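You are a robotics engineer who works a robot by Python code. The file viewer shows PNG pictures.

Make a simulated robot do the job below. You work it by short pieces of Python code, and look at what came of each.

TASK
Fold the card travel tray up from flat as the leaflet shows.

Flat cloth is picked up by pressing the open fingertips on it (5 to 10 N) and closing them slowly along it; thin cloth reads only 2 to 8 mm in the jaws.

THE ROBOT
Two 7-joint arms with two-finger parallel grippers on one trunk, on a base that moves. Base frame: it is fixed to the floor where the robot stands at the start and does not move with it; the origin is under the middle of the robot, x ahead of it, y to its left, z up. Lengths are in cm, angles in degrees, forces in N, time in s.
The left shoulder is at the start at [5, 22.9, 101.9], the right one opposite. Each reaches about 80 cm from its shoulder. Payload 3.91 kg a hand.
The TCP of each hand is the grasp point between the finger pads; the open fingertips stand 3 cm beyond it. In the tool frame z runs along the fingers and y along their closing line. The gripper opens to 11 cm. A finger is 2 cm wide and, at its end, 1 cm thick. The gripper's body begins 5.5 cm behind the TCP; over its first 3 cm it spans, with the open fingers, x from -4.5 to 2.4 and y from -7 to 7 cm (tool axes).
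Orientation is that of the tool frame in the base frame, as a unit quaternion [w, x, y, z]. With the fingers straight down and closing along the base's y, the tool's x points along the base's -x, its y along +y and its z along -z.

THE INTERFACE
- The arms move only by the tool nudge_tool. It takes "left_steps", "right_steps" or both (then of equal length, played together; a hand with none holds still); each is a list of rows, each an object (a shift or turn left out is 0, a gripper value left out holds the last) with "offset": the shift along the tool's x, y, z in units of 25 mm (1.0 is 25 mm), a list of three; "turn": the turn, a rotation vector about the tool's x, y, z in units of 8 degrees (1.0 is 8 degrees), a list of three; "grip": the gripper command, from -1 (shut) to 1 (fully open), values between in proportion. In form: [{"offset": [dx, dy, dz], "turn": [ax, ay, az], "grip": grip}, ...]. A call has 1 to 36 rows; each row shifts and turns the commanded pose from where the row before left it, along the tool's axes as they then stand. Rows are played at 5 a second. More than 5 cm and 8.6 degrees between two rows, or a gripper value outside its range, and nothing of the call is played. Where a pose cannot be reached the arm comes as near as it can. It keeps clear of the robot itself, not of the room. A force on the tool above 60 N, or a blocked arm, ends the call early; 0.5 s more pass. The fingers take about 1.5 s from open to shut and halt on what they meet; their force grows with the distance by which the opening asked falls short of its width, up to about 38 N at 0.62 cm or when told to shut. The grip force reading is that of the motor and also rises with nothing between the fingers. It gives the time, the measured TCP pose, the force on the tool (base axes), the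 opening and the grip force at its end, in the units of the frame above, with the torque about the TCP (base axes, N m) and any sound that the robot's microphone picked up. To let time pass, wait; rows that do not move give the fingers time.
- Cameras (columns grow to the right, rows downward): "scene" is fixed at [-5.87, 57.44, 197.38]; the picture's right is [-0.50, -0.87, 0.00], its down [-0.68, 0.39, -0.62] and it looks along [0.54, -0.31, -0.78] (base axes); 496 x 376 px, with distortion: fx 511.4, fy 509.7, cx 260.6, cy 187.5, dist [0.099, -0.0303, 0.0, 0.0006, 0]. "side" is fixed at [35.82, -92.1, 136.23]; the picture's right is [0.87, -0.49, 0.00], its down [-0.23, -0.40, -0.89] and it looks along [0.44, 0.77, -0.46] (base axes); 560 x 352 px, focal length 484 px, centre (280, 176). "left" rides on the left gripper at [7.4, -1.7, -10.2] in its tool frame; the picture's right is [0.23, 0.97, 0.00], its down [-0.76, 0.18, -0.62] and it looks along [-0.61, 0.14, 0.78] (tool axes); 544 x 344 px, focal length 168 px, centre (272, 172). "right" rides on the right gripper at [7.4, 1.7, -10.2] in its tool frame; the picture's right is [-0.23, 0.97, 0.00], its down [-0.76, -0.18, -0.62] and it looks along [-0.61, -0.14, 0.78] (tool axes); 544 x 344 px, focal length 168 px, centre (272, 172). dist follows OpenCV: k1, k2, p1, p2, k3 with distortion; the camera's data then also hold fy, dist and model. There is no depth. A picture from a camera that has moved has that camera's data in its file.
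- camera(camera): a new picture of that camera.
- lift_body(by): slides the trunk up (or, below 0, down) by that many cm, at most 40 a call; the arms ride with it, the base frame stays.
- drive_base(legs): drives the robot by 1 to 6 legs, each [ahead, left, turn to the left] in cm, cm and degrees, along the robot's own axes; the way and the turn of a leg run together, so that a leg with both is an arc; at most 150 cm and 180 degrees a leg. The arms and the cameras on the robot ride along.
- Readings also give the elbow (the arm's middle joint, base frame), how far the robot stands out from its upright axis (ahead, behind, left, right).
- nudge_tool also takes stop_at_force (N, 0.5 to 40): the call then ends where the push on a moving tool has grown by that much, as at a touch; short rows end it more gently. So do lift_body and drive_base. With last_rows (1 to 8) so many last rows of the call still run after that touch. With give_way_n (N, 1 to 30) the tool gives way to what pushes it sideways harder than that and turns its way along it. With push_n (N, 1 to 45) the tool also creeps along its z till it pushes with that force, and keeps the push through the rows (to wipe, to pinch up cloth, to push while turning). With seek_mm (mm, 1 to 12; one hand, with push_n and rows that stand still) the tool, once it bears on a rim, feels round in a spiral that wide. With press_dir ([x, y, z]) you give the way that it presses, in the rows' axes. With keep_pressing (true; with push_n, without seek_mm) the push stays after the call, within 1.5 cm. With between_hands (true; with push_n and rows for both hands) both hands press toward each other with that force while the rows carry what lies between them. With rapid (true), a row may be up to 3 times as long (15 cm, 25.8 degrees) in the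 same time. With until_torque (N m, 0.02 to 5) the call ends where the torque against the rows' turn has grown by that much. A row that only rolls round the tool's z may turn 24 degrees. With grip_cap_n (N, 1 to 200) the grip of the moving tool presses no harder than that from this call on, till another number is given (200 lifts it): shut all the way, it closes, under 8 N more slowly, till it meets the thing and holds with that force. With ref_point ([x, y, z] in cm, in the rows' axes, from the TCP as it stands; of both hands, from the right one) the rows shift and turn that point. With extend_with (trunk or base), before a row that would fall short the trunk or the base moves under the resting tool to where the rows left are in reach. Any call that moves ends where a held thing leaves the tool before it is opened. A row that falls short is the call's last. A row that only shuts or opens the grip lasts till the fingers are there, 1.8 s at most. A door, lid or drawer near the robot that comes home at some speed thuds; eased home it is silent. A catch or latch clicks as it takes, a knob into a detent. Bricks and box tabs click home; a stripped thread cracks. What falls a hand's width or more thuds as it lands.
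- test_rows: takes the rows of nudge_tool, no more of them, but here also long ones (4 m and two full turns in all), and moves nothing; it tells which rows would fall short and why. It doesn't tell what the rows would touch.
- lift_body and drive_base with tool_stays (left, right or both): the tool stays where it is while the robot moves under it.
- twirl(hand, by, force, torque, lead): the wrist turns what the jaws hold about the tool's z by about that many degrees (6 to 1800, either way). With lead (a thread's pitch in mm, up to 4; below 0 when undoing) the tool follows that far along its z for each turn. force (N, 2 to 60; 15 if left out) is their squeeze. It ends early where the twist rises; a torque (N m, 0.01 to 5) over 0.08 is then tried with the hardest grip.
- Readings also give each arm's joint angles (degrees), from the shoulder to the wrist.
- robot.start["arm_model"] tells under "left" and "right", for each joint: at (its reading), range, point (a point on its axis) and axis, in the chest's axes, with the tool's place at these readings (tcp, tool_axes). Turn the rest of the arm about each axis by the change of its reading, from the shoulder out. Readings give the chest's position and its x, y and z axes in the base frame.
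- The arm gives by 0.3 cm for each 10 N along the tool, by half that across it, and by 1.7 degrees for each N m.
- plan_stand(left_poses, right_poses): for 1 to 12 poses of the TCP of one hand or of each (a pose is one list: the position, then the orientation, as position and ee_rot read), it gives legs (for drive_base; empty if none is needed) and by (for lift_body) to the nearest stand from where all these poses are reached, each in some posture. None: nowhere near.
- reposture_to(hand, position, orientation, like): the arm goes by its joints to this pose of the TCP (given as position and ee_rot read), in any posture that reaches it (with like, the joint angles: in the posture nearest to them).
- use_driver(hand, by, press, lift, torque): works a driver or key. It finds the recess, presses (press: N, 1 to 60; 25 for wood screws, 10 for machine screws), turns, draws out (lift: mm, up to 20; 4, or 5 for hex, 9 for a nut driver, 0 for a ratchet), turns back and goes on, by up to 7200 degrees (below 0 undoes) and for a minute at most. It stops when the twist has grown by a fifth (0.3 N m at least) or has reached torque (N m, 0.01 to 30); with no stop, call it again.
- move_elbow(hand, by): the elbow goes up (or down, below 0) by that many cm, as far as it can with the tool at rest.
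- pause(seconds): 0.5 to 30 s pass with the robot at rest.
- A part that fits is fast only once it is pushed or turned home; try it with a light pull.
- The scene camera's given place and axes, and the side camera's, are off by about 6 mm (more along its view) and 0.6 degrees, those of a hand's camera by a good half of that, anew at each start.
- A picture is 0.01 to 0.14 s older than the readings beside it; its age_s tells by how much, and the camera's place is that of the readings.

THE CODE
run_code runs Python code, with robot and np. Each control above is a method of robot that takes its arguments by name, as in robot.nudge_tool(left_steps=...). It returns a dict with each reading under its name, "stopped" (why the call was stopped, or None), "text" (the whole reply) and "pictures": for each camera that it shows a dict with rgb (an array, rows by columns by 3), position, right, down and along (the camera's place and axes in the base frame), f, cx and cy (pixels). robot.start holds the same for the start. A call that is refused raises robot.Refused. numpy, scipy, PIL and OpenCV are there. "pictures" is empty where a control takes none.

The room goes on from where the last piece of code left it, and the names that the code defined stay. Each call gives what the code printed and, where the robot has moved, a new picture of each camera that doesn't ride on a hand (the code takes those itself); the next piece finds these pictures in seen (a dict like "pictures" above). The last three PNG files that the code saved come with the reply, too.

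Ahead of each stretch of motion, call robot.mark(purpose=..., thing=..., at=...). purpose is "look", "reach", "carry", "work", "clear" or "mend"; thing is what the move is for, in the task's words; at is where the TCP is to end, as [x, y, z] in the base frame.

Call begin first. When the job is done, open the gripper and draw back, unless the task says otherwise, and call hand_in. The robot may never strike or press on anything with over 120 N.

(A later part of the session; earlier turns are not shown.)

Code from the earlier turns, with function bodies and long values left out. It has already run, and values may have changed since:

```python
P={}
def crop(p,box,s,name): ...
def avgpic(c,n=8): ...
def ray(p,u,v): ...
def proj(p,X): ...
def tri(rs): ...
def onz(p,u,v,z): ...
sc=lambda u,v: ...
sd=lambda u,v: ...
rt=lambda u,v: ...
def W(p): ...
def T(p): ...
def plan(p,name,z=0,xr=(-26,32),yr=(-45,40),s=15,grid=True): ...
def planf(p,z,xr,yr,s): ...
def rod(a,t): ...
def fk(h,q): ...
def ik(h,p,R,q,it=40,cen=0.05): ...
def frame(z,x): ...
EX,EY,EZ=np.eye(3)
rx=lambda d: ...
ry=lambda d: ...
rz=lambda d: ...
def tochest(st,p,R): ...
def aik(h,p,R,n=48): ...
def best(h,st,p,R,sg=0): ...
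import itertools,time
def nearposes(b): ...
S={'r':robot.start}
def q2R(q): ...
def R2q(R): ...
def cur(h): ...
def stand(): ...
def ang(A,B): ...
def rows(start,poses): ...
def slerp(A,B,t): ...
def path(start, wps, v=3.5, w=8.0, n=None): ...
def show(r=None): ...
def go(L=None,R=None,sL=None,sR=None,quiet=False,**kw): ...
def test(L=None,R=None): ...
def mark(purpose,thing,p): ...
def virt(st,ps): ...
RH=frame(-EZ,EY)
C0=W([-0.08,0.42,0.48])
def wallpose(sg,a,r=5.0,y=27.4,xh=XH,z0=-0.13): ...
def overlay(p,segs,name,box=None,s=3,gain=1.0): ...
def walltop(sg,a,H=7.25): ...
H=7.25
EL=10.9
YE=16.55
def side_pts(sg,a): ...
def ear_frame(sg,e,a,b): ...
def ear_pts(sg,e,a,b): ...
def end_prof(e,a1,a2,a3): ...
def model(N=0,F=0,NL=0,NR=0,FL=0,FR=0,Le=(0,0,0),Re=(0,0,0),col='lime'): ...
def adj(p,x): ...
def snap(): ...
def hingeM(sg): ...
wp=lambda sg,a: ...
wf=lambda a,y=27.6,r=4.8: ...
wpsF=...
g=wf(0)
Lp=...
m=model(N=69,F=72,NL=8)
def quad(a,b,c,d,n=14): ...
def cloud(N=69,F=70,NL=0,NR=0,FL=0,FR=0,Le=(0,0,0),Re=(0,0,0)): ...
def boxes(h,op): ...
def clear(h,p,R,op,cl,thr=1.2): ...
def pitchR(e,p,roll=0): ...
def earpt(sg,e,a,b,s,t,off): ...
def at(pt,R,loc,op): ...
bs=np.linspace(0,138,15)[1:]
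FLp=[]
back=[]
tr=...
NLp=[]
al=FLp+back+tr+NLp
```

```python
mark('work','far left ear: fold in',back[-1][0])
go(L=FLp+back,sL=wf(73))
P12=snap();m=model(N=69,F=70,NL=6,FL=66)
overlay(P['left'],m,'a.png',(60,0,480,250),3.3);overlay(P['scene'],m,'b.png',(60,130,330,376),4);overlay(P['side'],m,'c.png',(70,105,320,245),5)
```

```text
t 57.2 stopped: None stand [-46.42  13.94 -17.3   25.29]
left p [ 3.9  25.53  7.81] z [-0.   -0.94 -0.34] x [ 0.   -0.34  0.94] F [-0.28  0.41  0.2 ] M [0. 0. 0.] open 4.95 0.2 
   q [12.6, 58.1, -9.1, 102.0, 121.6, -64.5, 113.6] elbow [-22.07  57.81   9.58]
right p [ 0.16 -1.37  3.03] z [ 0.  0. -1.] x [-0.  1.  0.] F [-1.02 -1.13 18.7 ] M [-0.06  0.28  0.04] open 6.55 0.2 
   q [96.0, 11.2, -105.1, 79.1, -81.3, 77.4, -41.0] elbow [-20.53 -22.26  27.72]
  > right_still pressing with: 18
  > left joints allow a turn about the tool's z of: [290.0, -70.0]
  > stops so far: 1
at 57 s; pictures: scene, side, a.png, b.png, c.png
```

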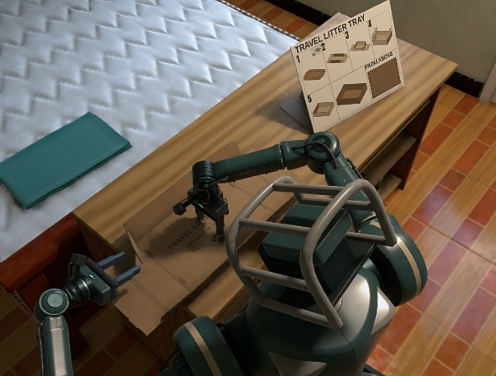

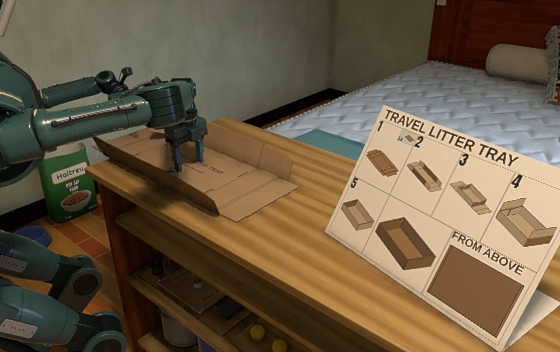

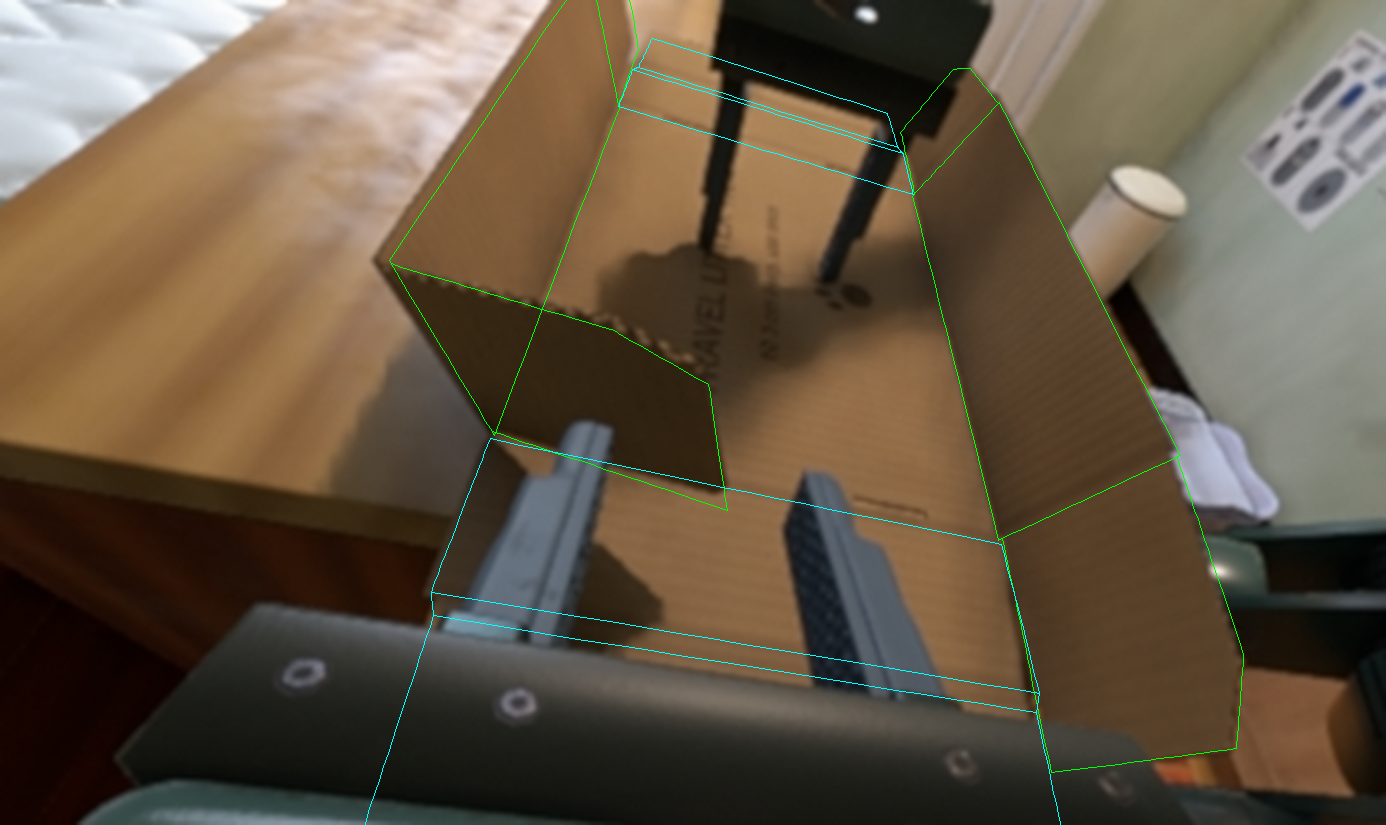

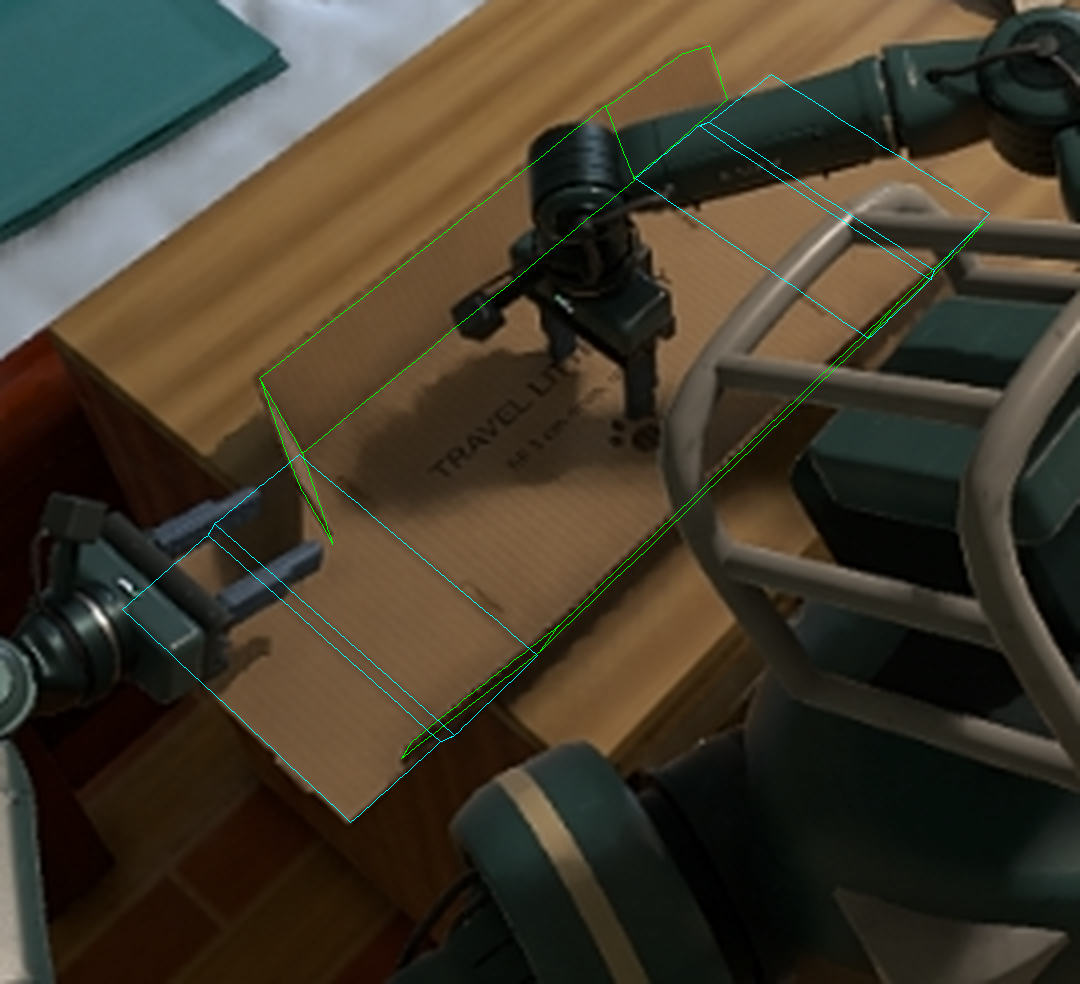

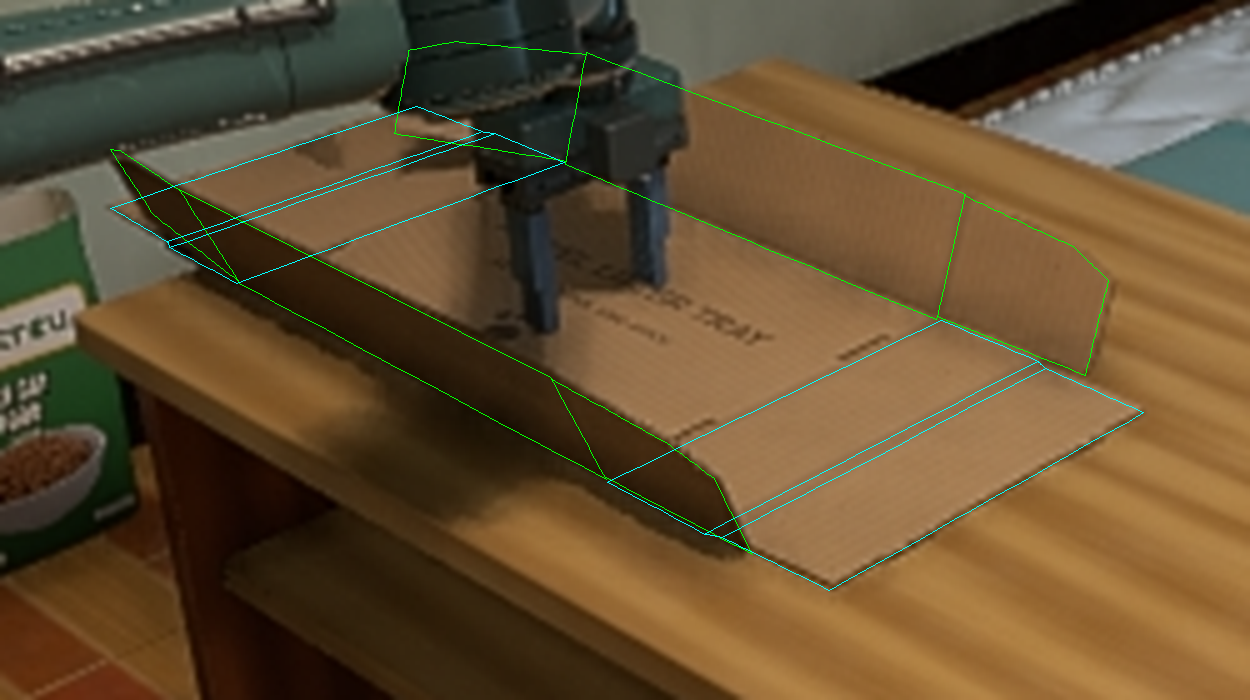

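```python
for u,v in ((0,440),(445,518)): print('bench edge',T(onz(P['left'],60+u/3.3,v/3.3,C0[2]-0.28)))
tr=path(back[-1],[at([-3,25,8.4],pitchR(1,18),[0,0,2.5],2),at([-12.5,25,8.7],pitchR(1,15,-8),[0,0,2.5],0.3),at([-15.6,24.8,7.4],pitchR(1,13,-10),[0,0,2.5],0.3),at([-15.3,24.5,4.8],pitchR(1,12,-12),[0,0,2.5],0.3)],v=2.5)
bk=[]
for b in (138,125,110,95,80,65,55):
    R=pitchR(1,40,np.interp(b,[55,138],[0,-8]))
    bk.append(at(earpt(-1,1,69,b,np.interp(b,[55,80],[9.0,7.8]),4.2,np.interp(b,[0,90,140],[1.3,0.7,1.1])),R,[0,0,2.5],0.3))
mark('reach','near left ear',tr[-1][0])
go(L=tr,sL=back[-1],quiet=True)
print(cur('left')[0],tr[-1][0],S['r']['stopped'])
if not S['r']['stopped']:
    mark('work','near left ear: fold in',bk[-1][0])
    go(L=NLp+bk,sL=tr[-1])
P13=snap();m=model(N=69,F=69,NL=69,FL=69)
overlay(P['left'],m,'a.png',(60,0,480,250),3.3);overlay(P['scene'],m,'b.png',(60,130,330,376),4);overlay(P['side'],m,'c.png',(70,105,320,245),5)
```

```text
bench edge [26.62 21.06 -0.28]
bench edge [12.3  20.9  -0.28]
[-15.51  26.88   5.26] [-15.41  26.95   5.31] None
t 64.9 stopped: None stand [-46.42  13.94 -17.3   25.35]
left p [-6.96 24.38  7.77] z [ 0.01 -0.77 -0.64] x [-0.   -0.64  0.77] F [ 0.41 -0.03 -0.7 ] M [ 0.02  0.03 -0.02] open 0.29 0.0 
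   q [-5.2, 77.1, -0.4, 130.8, 107.6, -53.3, 137.6] elbow [-24.83  62.98  18.46]
right p [ 0.16 -1.37  3.03] z [ 0.  0. -1.] x [0. 1. 0.] F [-0.29 -1.17 18.7 ] M [-0.05  0.26  0.03] open 6.55 0.2 
   q [96.0, 11.2, -105.1, 79.1, -81.3, 77.4, -41.0] elbow [-20.53 -22.26  27.72]
  > right_still pressing with: 18
  > left joints allow a turn about the tool's z of: [310.0, -40.0]
  > stops so far: 1
at 65 s; pictures: scene, side, a.png, b.png, c.png
```

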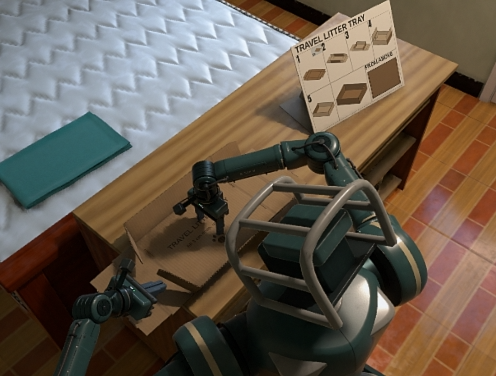

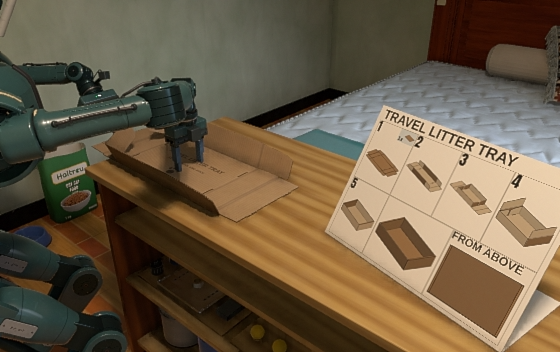

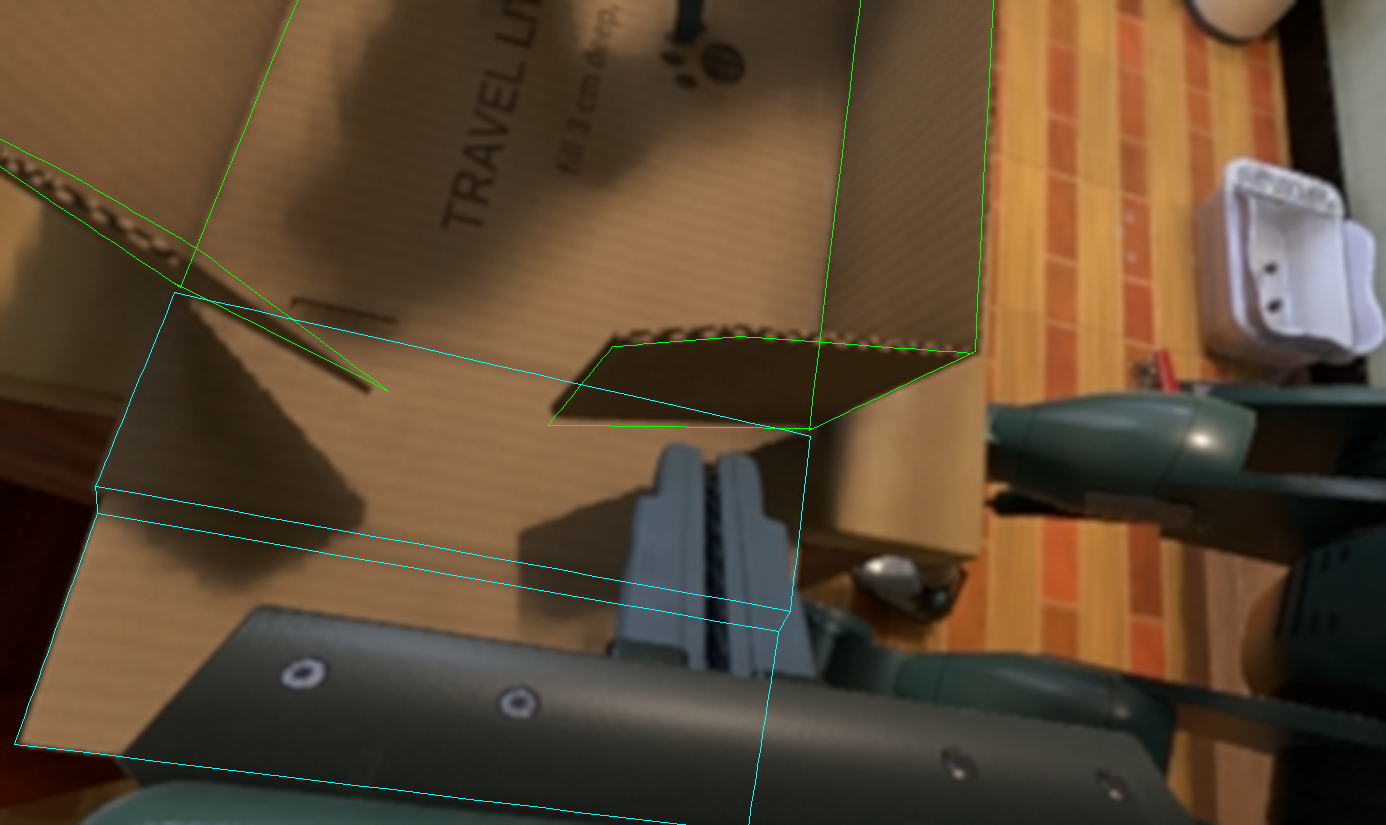

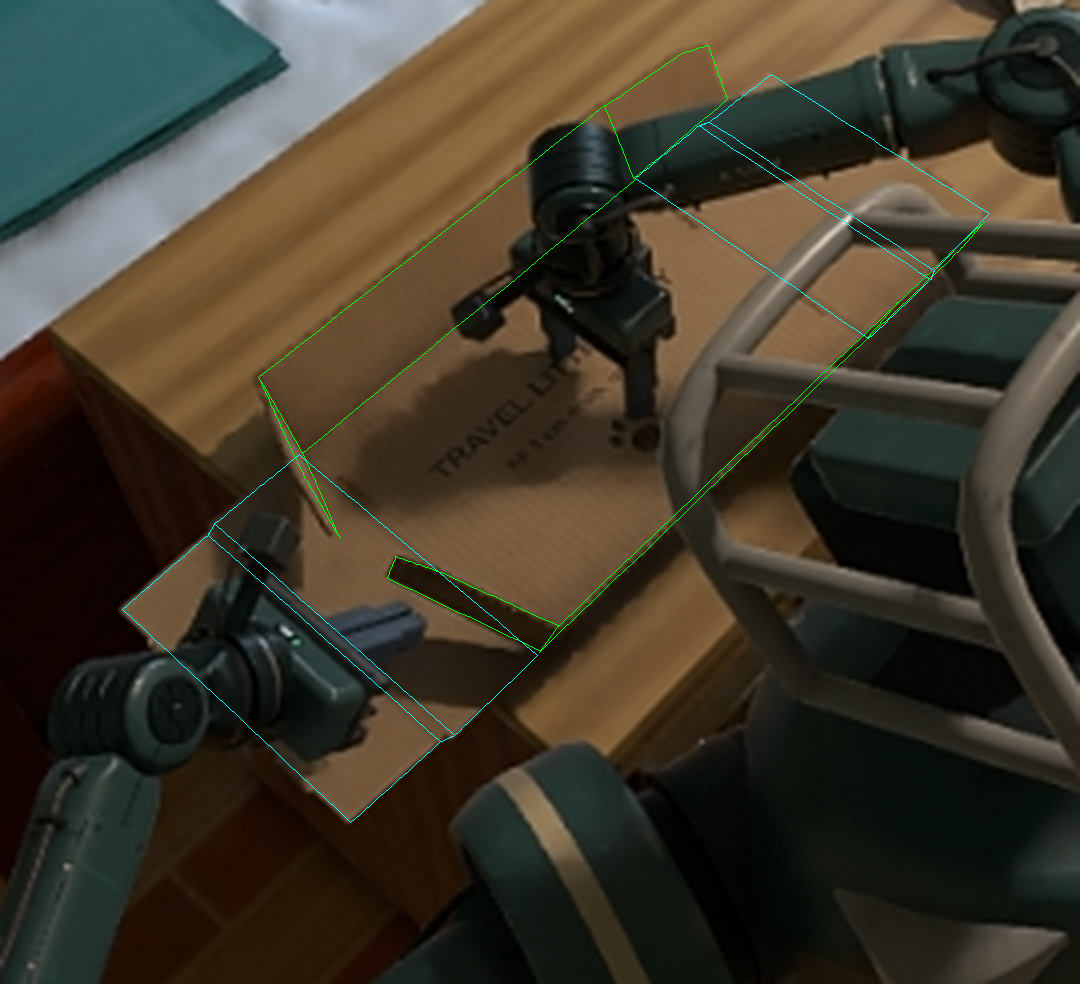

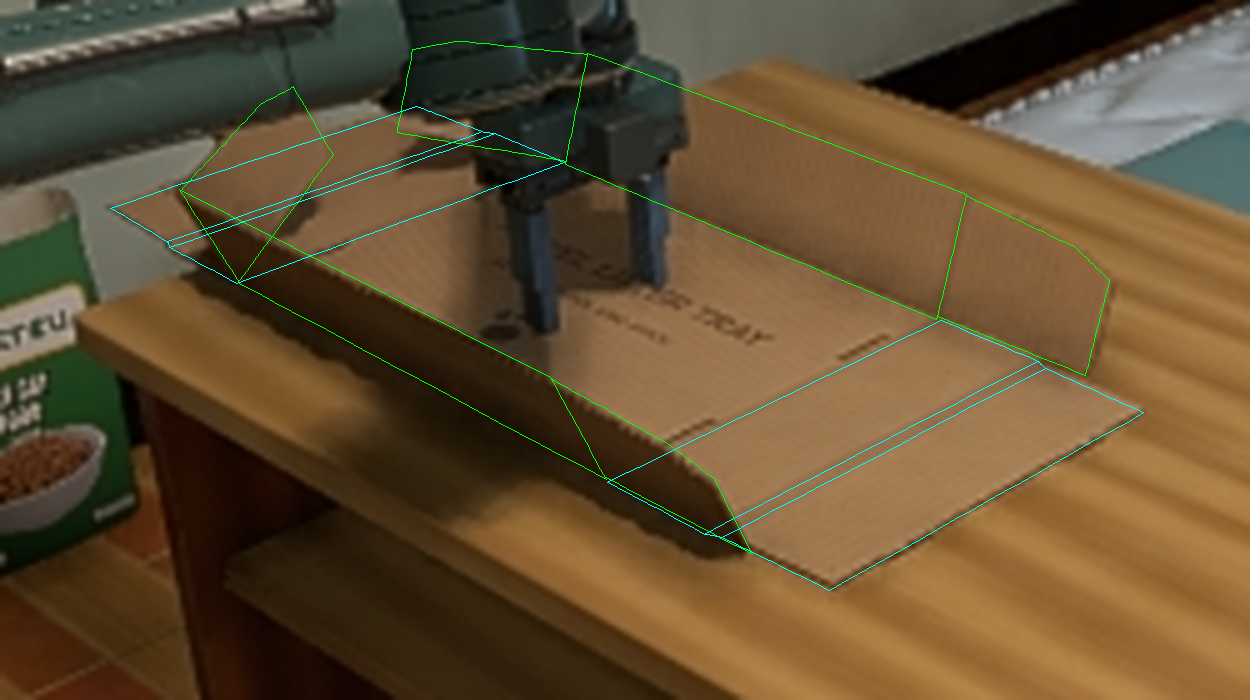

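```python
RLh=pitchR(1,36)
Lhold=lambda z,y=19.8:at([0,y,z],RLh,[-0.9,0,3],11)
Lp=path(bk[-1],[(Lhold(4.0,23.5)[0]+[-3,0,0],RLh,8),Lhold(2.0,22.5),(*Lhold(0.9,20.6),0.8),(*Lhold(0.5),0.5)],v=1.5)
base=dict(N=69,F=69,NL=70,FL=69)
for w in Lp: print(w[0],round(w[2],1),clear('left',*w,cloud(**base)))
def mind(h,p,R,op,X):
    Xl=(X-p)@R;d=9
    for bn in ('f+','f-'):
        for lo,hi in boxes(h,op)[bn]:
            q=np.maximum(np.array(lo)-Xl,Xl-np.array(hi));d=min(d,(np.linalg.norm(np.maximum(q,0),axis=1)+np.minimum(q.max(1),0)).min())
    return d
def earpush(h,sg,e,a,b,s,t,R,gap=0.1):
    k=('N' if sg<0 else 'F')+('L' if e>0 else 'R');X=cloud(**{k:b,k[0]:a})[k]
    for off in np.arange(7,0,-0.05):
        w=at(earpt(sg,e,a,b,s,t,off),R,[0,0,2.5],0.3)
        if mind(h,*w,X)<gap: return w
    return w
RE=frame([np.sin(np.radians(21)),-0.1,-np.cos(np.radians(21))],EY)
RE0=frame([np.sin(np.radians(25)),-0.2,-np.cos(np.radians(25))],EY)
FR0=earpush('right',1,-1,69,0,7.6,4.8,RE0,1.0)
FRp=[earpush('right',1,-1,69,b,7.6,np.interp(b,[0,70],[4.5,3.8]),slerp(RE0,RE,min(1,b/60))) for b in np.linspace(3,138,14)]
FRp+=[earpush('right',1,-1,69,b,7.6,t,RE) for b,t in ((138,3.8),(124,3.8),(108,3.8),(92,3.8),(76,4.0),(62,5.0))]
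tip=lambda p,R=RE,op=0.3:at(p,R,[0,0,3],op)
p,R=cur('right')
Ra=path((p,R),[(p+[0,0,2.5],R,5,2.0),tip([5,-10,7.5],slerp(R,RE0,0.5),2),tip([13,-21,8.8],RE0),(FR0[0]+[0,0,3.2],RE0,0.3,2.2),(*FR0,1.8)],v=3)
NR0=earpush('right',-1,-1,69,0,7.6,4.0,RE,1.0)
Rb=path(FRp[-1],[tip([1,-23.5,8]),tip([-12,-24.5,8.3]),(NR0[0]+[-1.3,0,4.3],RE,0.3,2.2),(*NR0,1.8)],v=3)
NRp=[earpush('right',-1,-1,69,b,7.6,3.8,RE) for b in np.linspace(3,138,14)]
NRp+=[earpush('right',-1,-1,69,b,7.6,t,RE) for b,t in ((138,3.8),(124,3.8),(108,3.8),(92,3.8),(76,4.2),(63,5.5))]
Rc=path(NRp[-1],[tip([-6,-20.5,10.6]),tip([-3,-16,11],slerp(RE,RH,0.5),3),tip([0,-9,7],RH,9),(*tip([0,-7.5,2],RH,11),2),(*tip([0,-7.5,0.5],RH,11),0.8)],v=2.5)
for w in Ra: print('a',w[0],clear('right',*w,cloud(**base)))
for w,b in zip(FRp,list(np.linspace(3,138,14))+[138,124,108,92,76,69]): print('F',w[0],clear('right',*w,cloud(**base,FR=b)))
for w in Rb: print('b',w[0],clear('right',*w,cloud(**base,FR=69)))
for w,b in zip(NRp,list(np.linspace(3,138,14))+[138,124,108,92,76,69]): print('N',w[0],clear('right',*w,cloud(**base,FR=69,NR=b)))
for w in Rc: print('c',w[0],clear('right',*w,cloud(**base,FR=69,NR=69)))
al=Ra+FRp+Rb+NRp+Rc;print(len(al))
test(R=Ra+FRp[:10]);test(R=al[::3]);test(L=Lp);
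```

```text
[-5.43 24.75  7.37] 8 []
[-4.09 25.11  6.88] 8 []
[-2.78 25.33  6.35] 8.2 []
[-1.61 24.93  5.56] 9.4 []
[-0.43 24.54  4.78] 10.6 []
[ 0.   23.97  4.24] 11.0 []
[ 0.   23.29  3.85] 11.0 ['f+/NL 1.1', 'f-/FL 0.9']
[ 0.   22.61  3.46] 11.0 ['f+/NL 0.5', 'f+/Lout 0.9', 'f+/floor 0.9', 'f-/FL 0.3', 'f-/Lout 0.9', 'f-/floor 0.9']
[ 0.   22.14  3.21] 11.0 ['f+/NL 0.2', 'f+/Lout 0.6', 'f+/floor 0.6', 'f-/FL 0.1', 'f-/Lout 0.6', 'f-/floor 0.6']
[ 0.   21.7   2.99] 11.0 ['f+/NL 0.0', 'f+/Lout 0.4', 'f+/floor 0.4', 'f-/FL -0.1', 'f-/Lout 0.4', 'f-/floor 0.4']
a [ 0.16 -1.37  4.96] []
a [ 0.97 -2.98  6.47] []
a [ 2.12 -5.27  7.81] []
a [ 3.27 -7.56  9.15] []
a [ 4.45 -9.85 10.43] []
a [  6.09 -12.22  10.66] []
a [  7.73 -14.59  10.89] []
a [  9.37 -16.96  11.13] []
a [ 11.01 -19.33  11.36] []
a [ 12.64 -20.89  10.91] []
a [ 14.28 -21.77   9.89] ['f-/FR 0.4']
a [ 15.91 -22.65   8.86] []
a [ 17.54 -23.52   7.84] []
a [ 17.8  -23.66   6.21] []
a [ 17.8  -23.66   4.48] ['f-/FR 0.9', 'f-/floor 1.1']
F [ 16.47 -23.92   4.64] ['f-/FR -0.0']
F [ 15.15 -24.68   5.06] ['f-/FR -0.1']
F [ 13.65 -25.15   5.56] ['f-/FR -0.0']
F [ 11.87 -25.15   6.16] ['f-/FR -0.0']
F [ 10.02 -24.64   6.78] ['f-/FR -0.0']
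F [  8.31 -23.64   7.35] ['f+/FR 1.0', 'f-/FR -0.0']
F [  6.88 -22.25   7.8 ] ['f+/FR 0.7', 'f-/FR -0.0']
F [  5.8  -20.5    8.17] ['f+/FR 0.4', 'f-/FR -0.1']
F [  5.15 -18.52   8.42] ['f+/FR 0.1', 'f-/FR -0.1']
F [  4.93 -16.74   8.5 ] ['f+/FR -0.1', 'f-/FR 0.1']
F [  4.98 -15.34   8.48] ['f+/FR -0.1', 'f-/FR 0.2']
F [  5.19 -14.11   8.4 ] ['f+/FR -0.1', 'f-/FR 0.4']
F [  5.62 -12.89   8.24] ['f+/FR -0.0', 'f-/FR 0.5']
F [  6.3  -11.69   7.98] ['f+/FR -0.1', 'f-/FR 0.6']
F [  6.3  -11.69   7.98] ['f+/FR -0.1', 'f-/FR 0.6']
F [  5.48 -13.25   8.29] ['f+/FR -0.1', 'f-/FR 0.4']
F [  5.   -15.19   8.47] ['f+/FR -0.1', 'f-/FR 0.2']
F [  4.99 -17.39   8.48] ['f+/FR -0.1', 'f-/FR -0.1']
F [  5.84 -20.42   8.37] ['f+/FR 0.4', 'f-/FR -0.0']
F [  7.49 -22.3    8.8 ] ['f-/FR 1.1']
b [  4.67 -22.63   9.54] ['f-/FR 1.0']
b [  1.86 -22.97  10.28] []
b [ -0.99 -23.27  10.81] []
b [ -3.92 -23.5   10.88] []
b [ -6.84 -23.72  10.94] []
b [ -9.76 -23.95  11.01] []
b [-12.68 -24.17  11.08] []
b [-14.81 -24.09  10.41] []
b [-16.81 -23.96   9.64] ['f+/NR 1.1']
b [-17.42 -23.9    8.36] []
b [-16.91 -23.9    6.68] []
b [-16.4  -23.9    4.99] ['f+/NR 0.8']
N [-15.21 -23.99   5.24] ['f+/NR -0.0']
N [-14.08 -24.16   5.67] ['f+/NR -0.0']
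N [-12.84 -24.1    6.15] ['f+/NR -0.1']
N [-11.54 -23.77   6.65] ['f+/NR -0.0']
N [-10.36 -23.23   7.1 ] ['f+/NR -0.0']
N [ -9.22 -22.39   7.54] ['f+/NR -0.1', 'f-/NR 1.0']
N [ -8.22 -21.25   7.92] ['f+/NR -0.1', 'f-/NR 0.7']
N [ -7.43 -19.88   8.22] ['f+/NR -0.1', 'f-/NR 0.4']
N [ -6.92 -18.32   8.42] ['f+/NR -0.0', 'f-/NR 0.0']
N [ -6.69 -17.04   8.51] ['f+/NR 0.2', 'f-/NR -0.0']
N [ -6.61 -15.87   8.54] ['f+/NR 0.5', 'f-/NR -0.0']
N [ -6.74 -14.6    8.49] ['f+/NR 0.8', 'f-/NR -0.0']
N [ -7.11 -13.29   8.35] ['f+/NR 1.0', 'f-/NR -0.0']
N [ -7.66 -12.09   8.14] ['f-/NR -0.0']
N [ -7.66 -12.09   8.14] ['f-/NR -0.0']
N [ -6.92 -13.79   8.42] ['f+/NR 1.0', 'f-/NR -0.1']
N [ -6.62 -15.71   8.54] ['f+/NR 0.5', 'f-/NR -0.0']
N [ -6.76 -17.54   8.48] ['f+/NR 0.0', 'f-/NR -0.0']
N [ -7.55 -19.79   8.61] ['f+/NR -0.1', 'f-/NR 0.4']
N [ -8.85 -21.13   9.5 ] ['f+/NR 0.8']
c [ -7.84 -20.6   11.71] ['f+/NR 0.2', 'f-/NR 0.3']
c [ -6.69 -19.73  13.45] []
c [ -5.13 -17.81  13.69] []
c [ -3.57 -15.88  13.94] []
c [ -2.54 -13.91  12.83] []
c [ -1.52 -11.95  11.7 ] []
c [-0.51 -9.98 10.56] []
c [ 0.   -8.71  9.04] []
c [ 0.   -8.14  7.13] []
c [ 0.   -7.57  5.22] []
c [ 0.  -7.5  4.3] []
c [ 0.  -7.5  3.5] ['f+/floor 0.5', 'f-/floor 0.5']
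79
every row is in reach
every row is in reach
every row is in reach
at 65 s; pictures: scene, side
```

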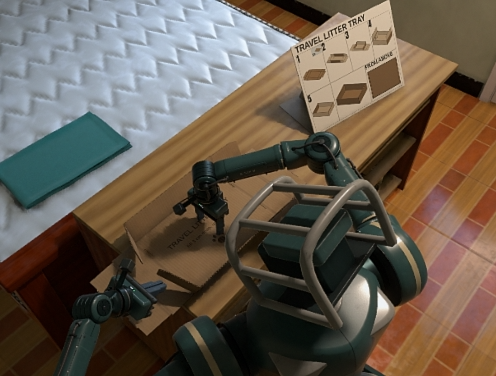

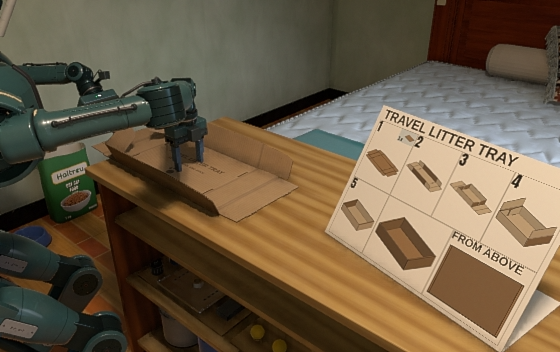

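```python
Lp=path(bk[-1],[(Lhold(4.0,23.5)[0]+[-3,0,0],RLh,9),Lhold(2.0,22.5),(*Lhold(0.8,20.6),1.0),(*Lhold(0.3,19.9),0.5)],v=1.6)
mark('work','card travel tray: hold it down',Lhold(0,19.9)[0])
go(L=Lp,sL=bk[-1],quiet=True)
go(L=[Lp[-1]]*6,sL=Lp[-1],push_n=15,press_dir=(RLh.T@-EZ).tolist(),keep_pressing=True)
P14=snap();m=model(**base)
overlay(P['left'],m,'a.png',(60,0,480,250),3.3);overlay(P['scene'],m,'b.png',(60,130,330,376),4)
```

```text
t 68.5 stopped: None stand [-46.41  13.95 -17.3   25.35]
left p [-0.   21.66  2.49] z [ 0.   -0.82 -0.57] x [ 0.   -0.57  0.82] F [ 0.51 -0.07 15.5 ] M [-0.3   0.2  -0.01] open 10.98 0.1 
   q [14.2, 58.8, -19.5, 112.4, 101.5, -59.7, 128.3] elbow [-21.5  57.8   9.3]
right p [ 0.16 -1.37  3.03] z [ 0.  0. -1.] x [0. 1. 0.] F [ 1.39  0.05 17.5 ] M [-0.05  0.31  0.06] open 6.55 0.6 
   q [95.9, 11.1, -105.1, 78.9, -81.3, 77.4, -41.0] elbow [-20.53 -22.26  27.72]
  > left_mean force: [0.37, 0.14, 12.41]
  > left_still pressing with: 15
  > right_mean force: [1.03, 0.22, 17.68]
  > right_still pressing with: 18
  > left joints allow a turn about the tool's z of: [300.0, -40.0]
  > stops so far: 1
at 69 s; pictures: scene, side, a.png, b.png
```

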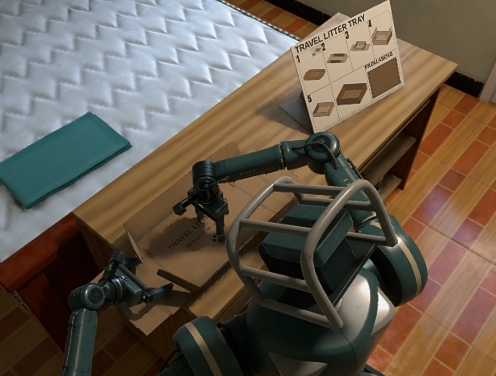

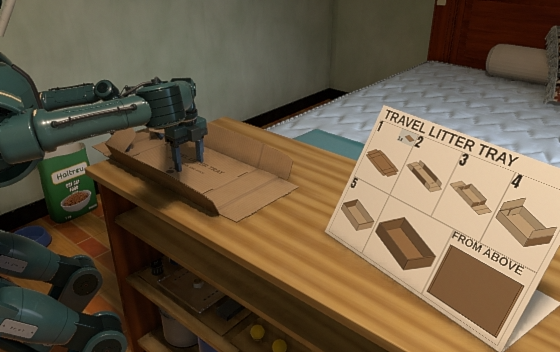

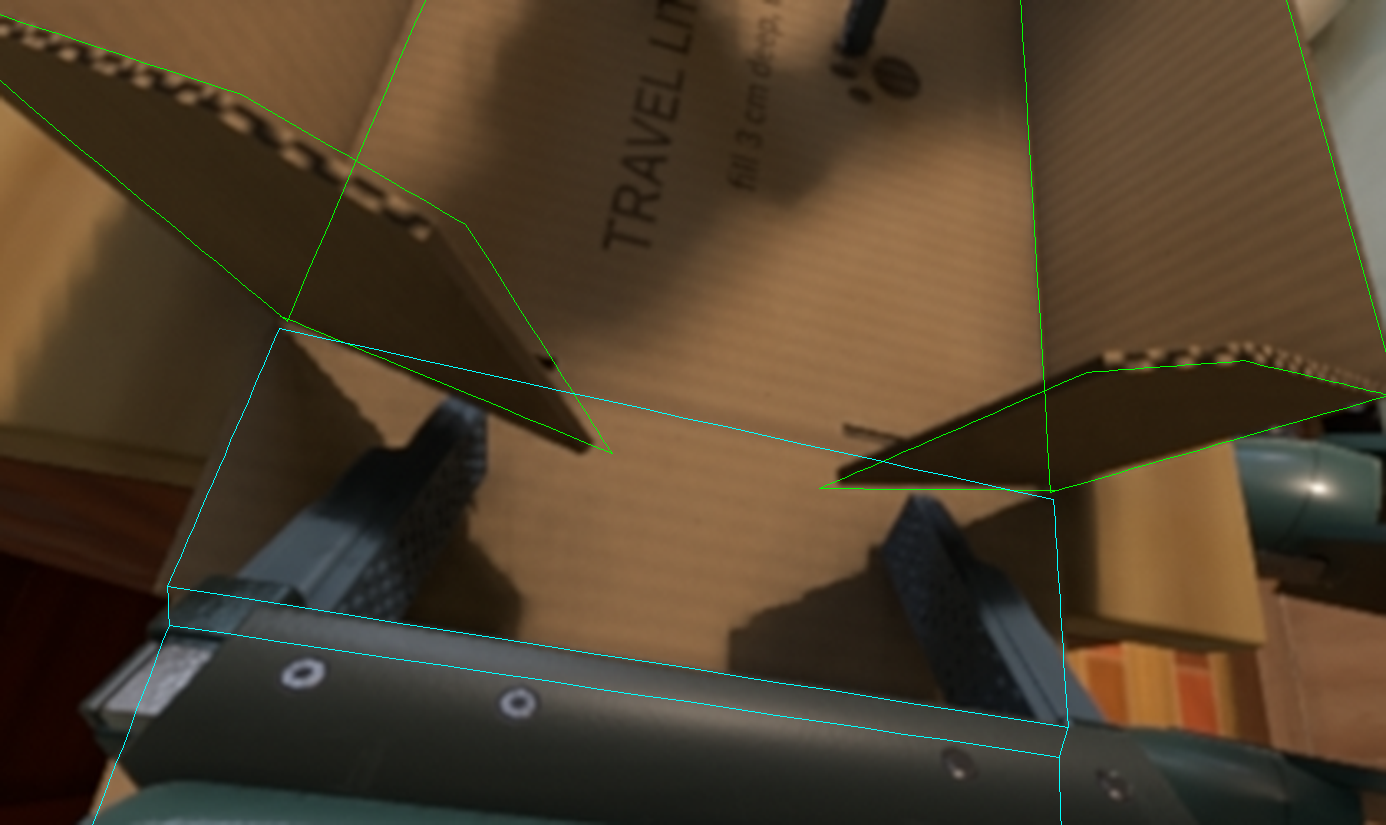

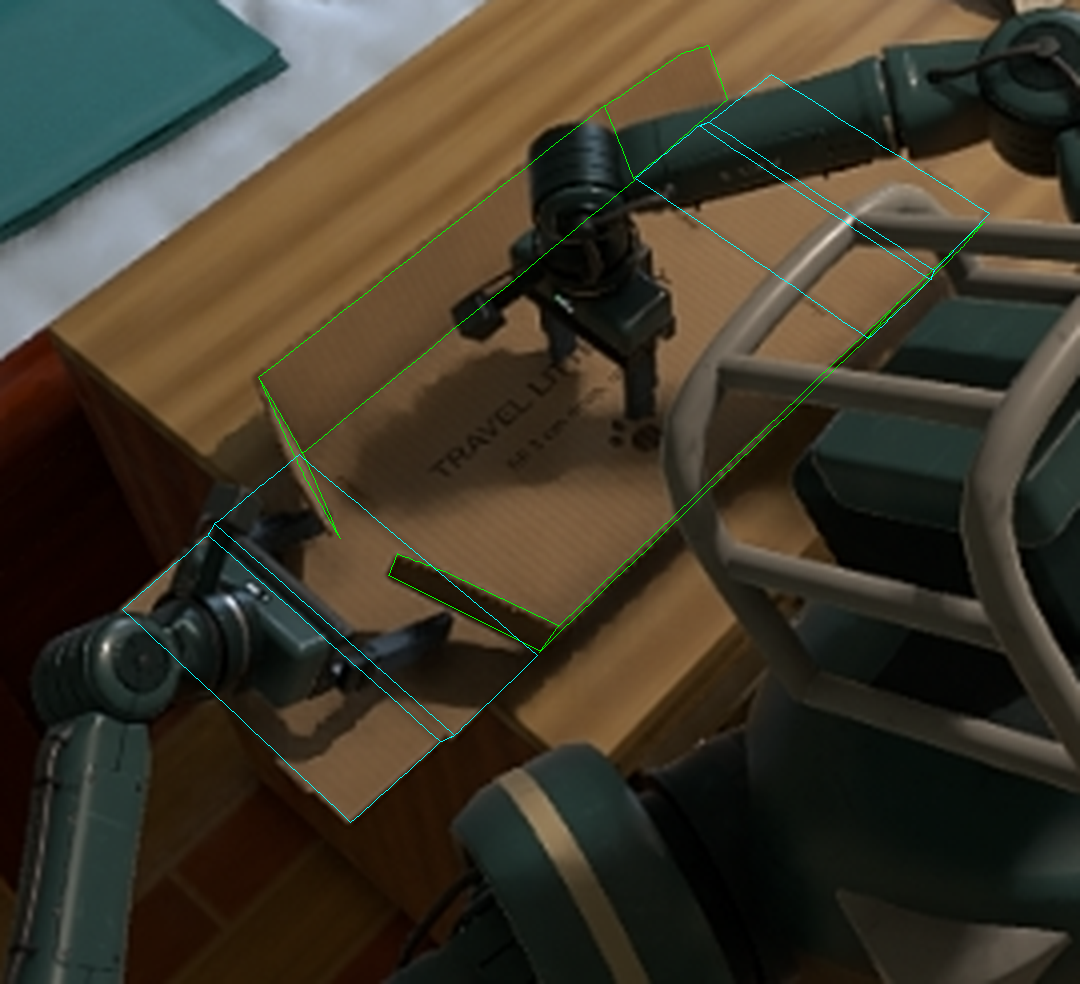

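```python
FR0=earpush('right',1,-1,69,0,7.4,5.6,RE0,0.9)
FRp=[earpush('right',1,-1,69,b,7.4,np.interp(b,[0,70],[5.2,3.4]),slerp(RE0,RE,min(1,b/60))) for b in np.linspace(3,138,14)]
FRp+=[earpush('right',1,-1,69,b,7.4,t,RE) for b,t in ((138,3.4),(124,3.4),(108,3.4),(92,3.4),(76,3.7),(60,5.0))]
p,R=cur('right');sR=(p-[0,0,0.55],R)
Ra=path(sR,[(p+[0,0,2.5],R,6.5,2.0),tip([5,-10,7.5],slerp(R,RE0,0.5),2),tip([13,-21,9],RE0),(FR0[0]+[-1.2,0,5.3],RE0,0.3,2.5),(FR0[0]+[0,0,2.8],RE0,0.3,2.2),(*FR0,1.8)],v=3)
for w in Ra[-7:]: print(w[0],clear('right',*w,cloud(**base)))
mark('reach','far right ear',FR0[0])
go(R=Ra,sR=sR,quiet=True);p,R=cur('right');print(p-FR0[0],ang(R,FR0[1]),S['r']['stopped'])
if not S['r']['stopped'] and np.linalg.norm(p-FR0[0])<0.9:
    mark('work','far right ear: fold in',FRp[-1][0])
    go(R=FRp)
P15=snap();m=model(**base,FR=69)
overlay(P['right'],m,'a.png',None,2.5);overlay(P['scene'],m,'b.png',(60,110,330,356),4);overlay(P['side'],m,'c.png',(70,95,320,245),5)
```

```text
[ 10.38 -18.42  11.43] []
[ 12.05 -20.62  11.61] []
[ 13.95 -22.01  11.26] []
[ 15.86 -23.39  10.9 ] []
[ 16.81 -23.46   9.08] []
[ 17.15 -23.46   7.3 ] []
[ 17.15 -23.46   5.58] ['f-/FR 0.7']
[-0.1  -0.13 -0.52] 0.1800724758489427 None
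t 76.9 stopped: None stand [-46.41  13.95 -17.3   25.2 ]
left p [ 0.03 21.65  2.49] z [ 0.   -0.82 -0.57] x [ 0.   -0.57  0.82] F [ 0.07  0.51 14.3 ] M [-0.27  0.17  0.  ] open 10.98 0.1 
   q [14.2, 58.9, -19.4, 112.5, 101.5, -59.8, 128.4] elbow [-21.73  57.9    9.6 ]
right p [  8.   -22.47   8.62] z [ 0.36 -0.1  -0.93] x [ 0.04  0.99 -0.09] F [ 0.19 -0.06  0.5 ] M [ 0.03 -0.02  0.01] open 0.27 0.0 
   q [100.0, 30.8, -105.3, 74.0, -93.9, 66.5, -60.5] elbow [-26.78 -31.11  29.53]
  > left_still pressing with: 15
  > right joints allow a turn about the tool's z of: [230.0, -110.0]
  > stops so far: 1
at 77 s; pictures: scene, side, a.png, b.png, c.png
```

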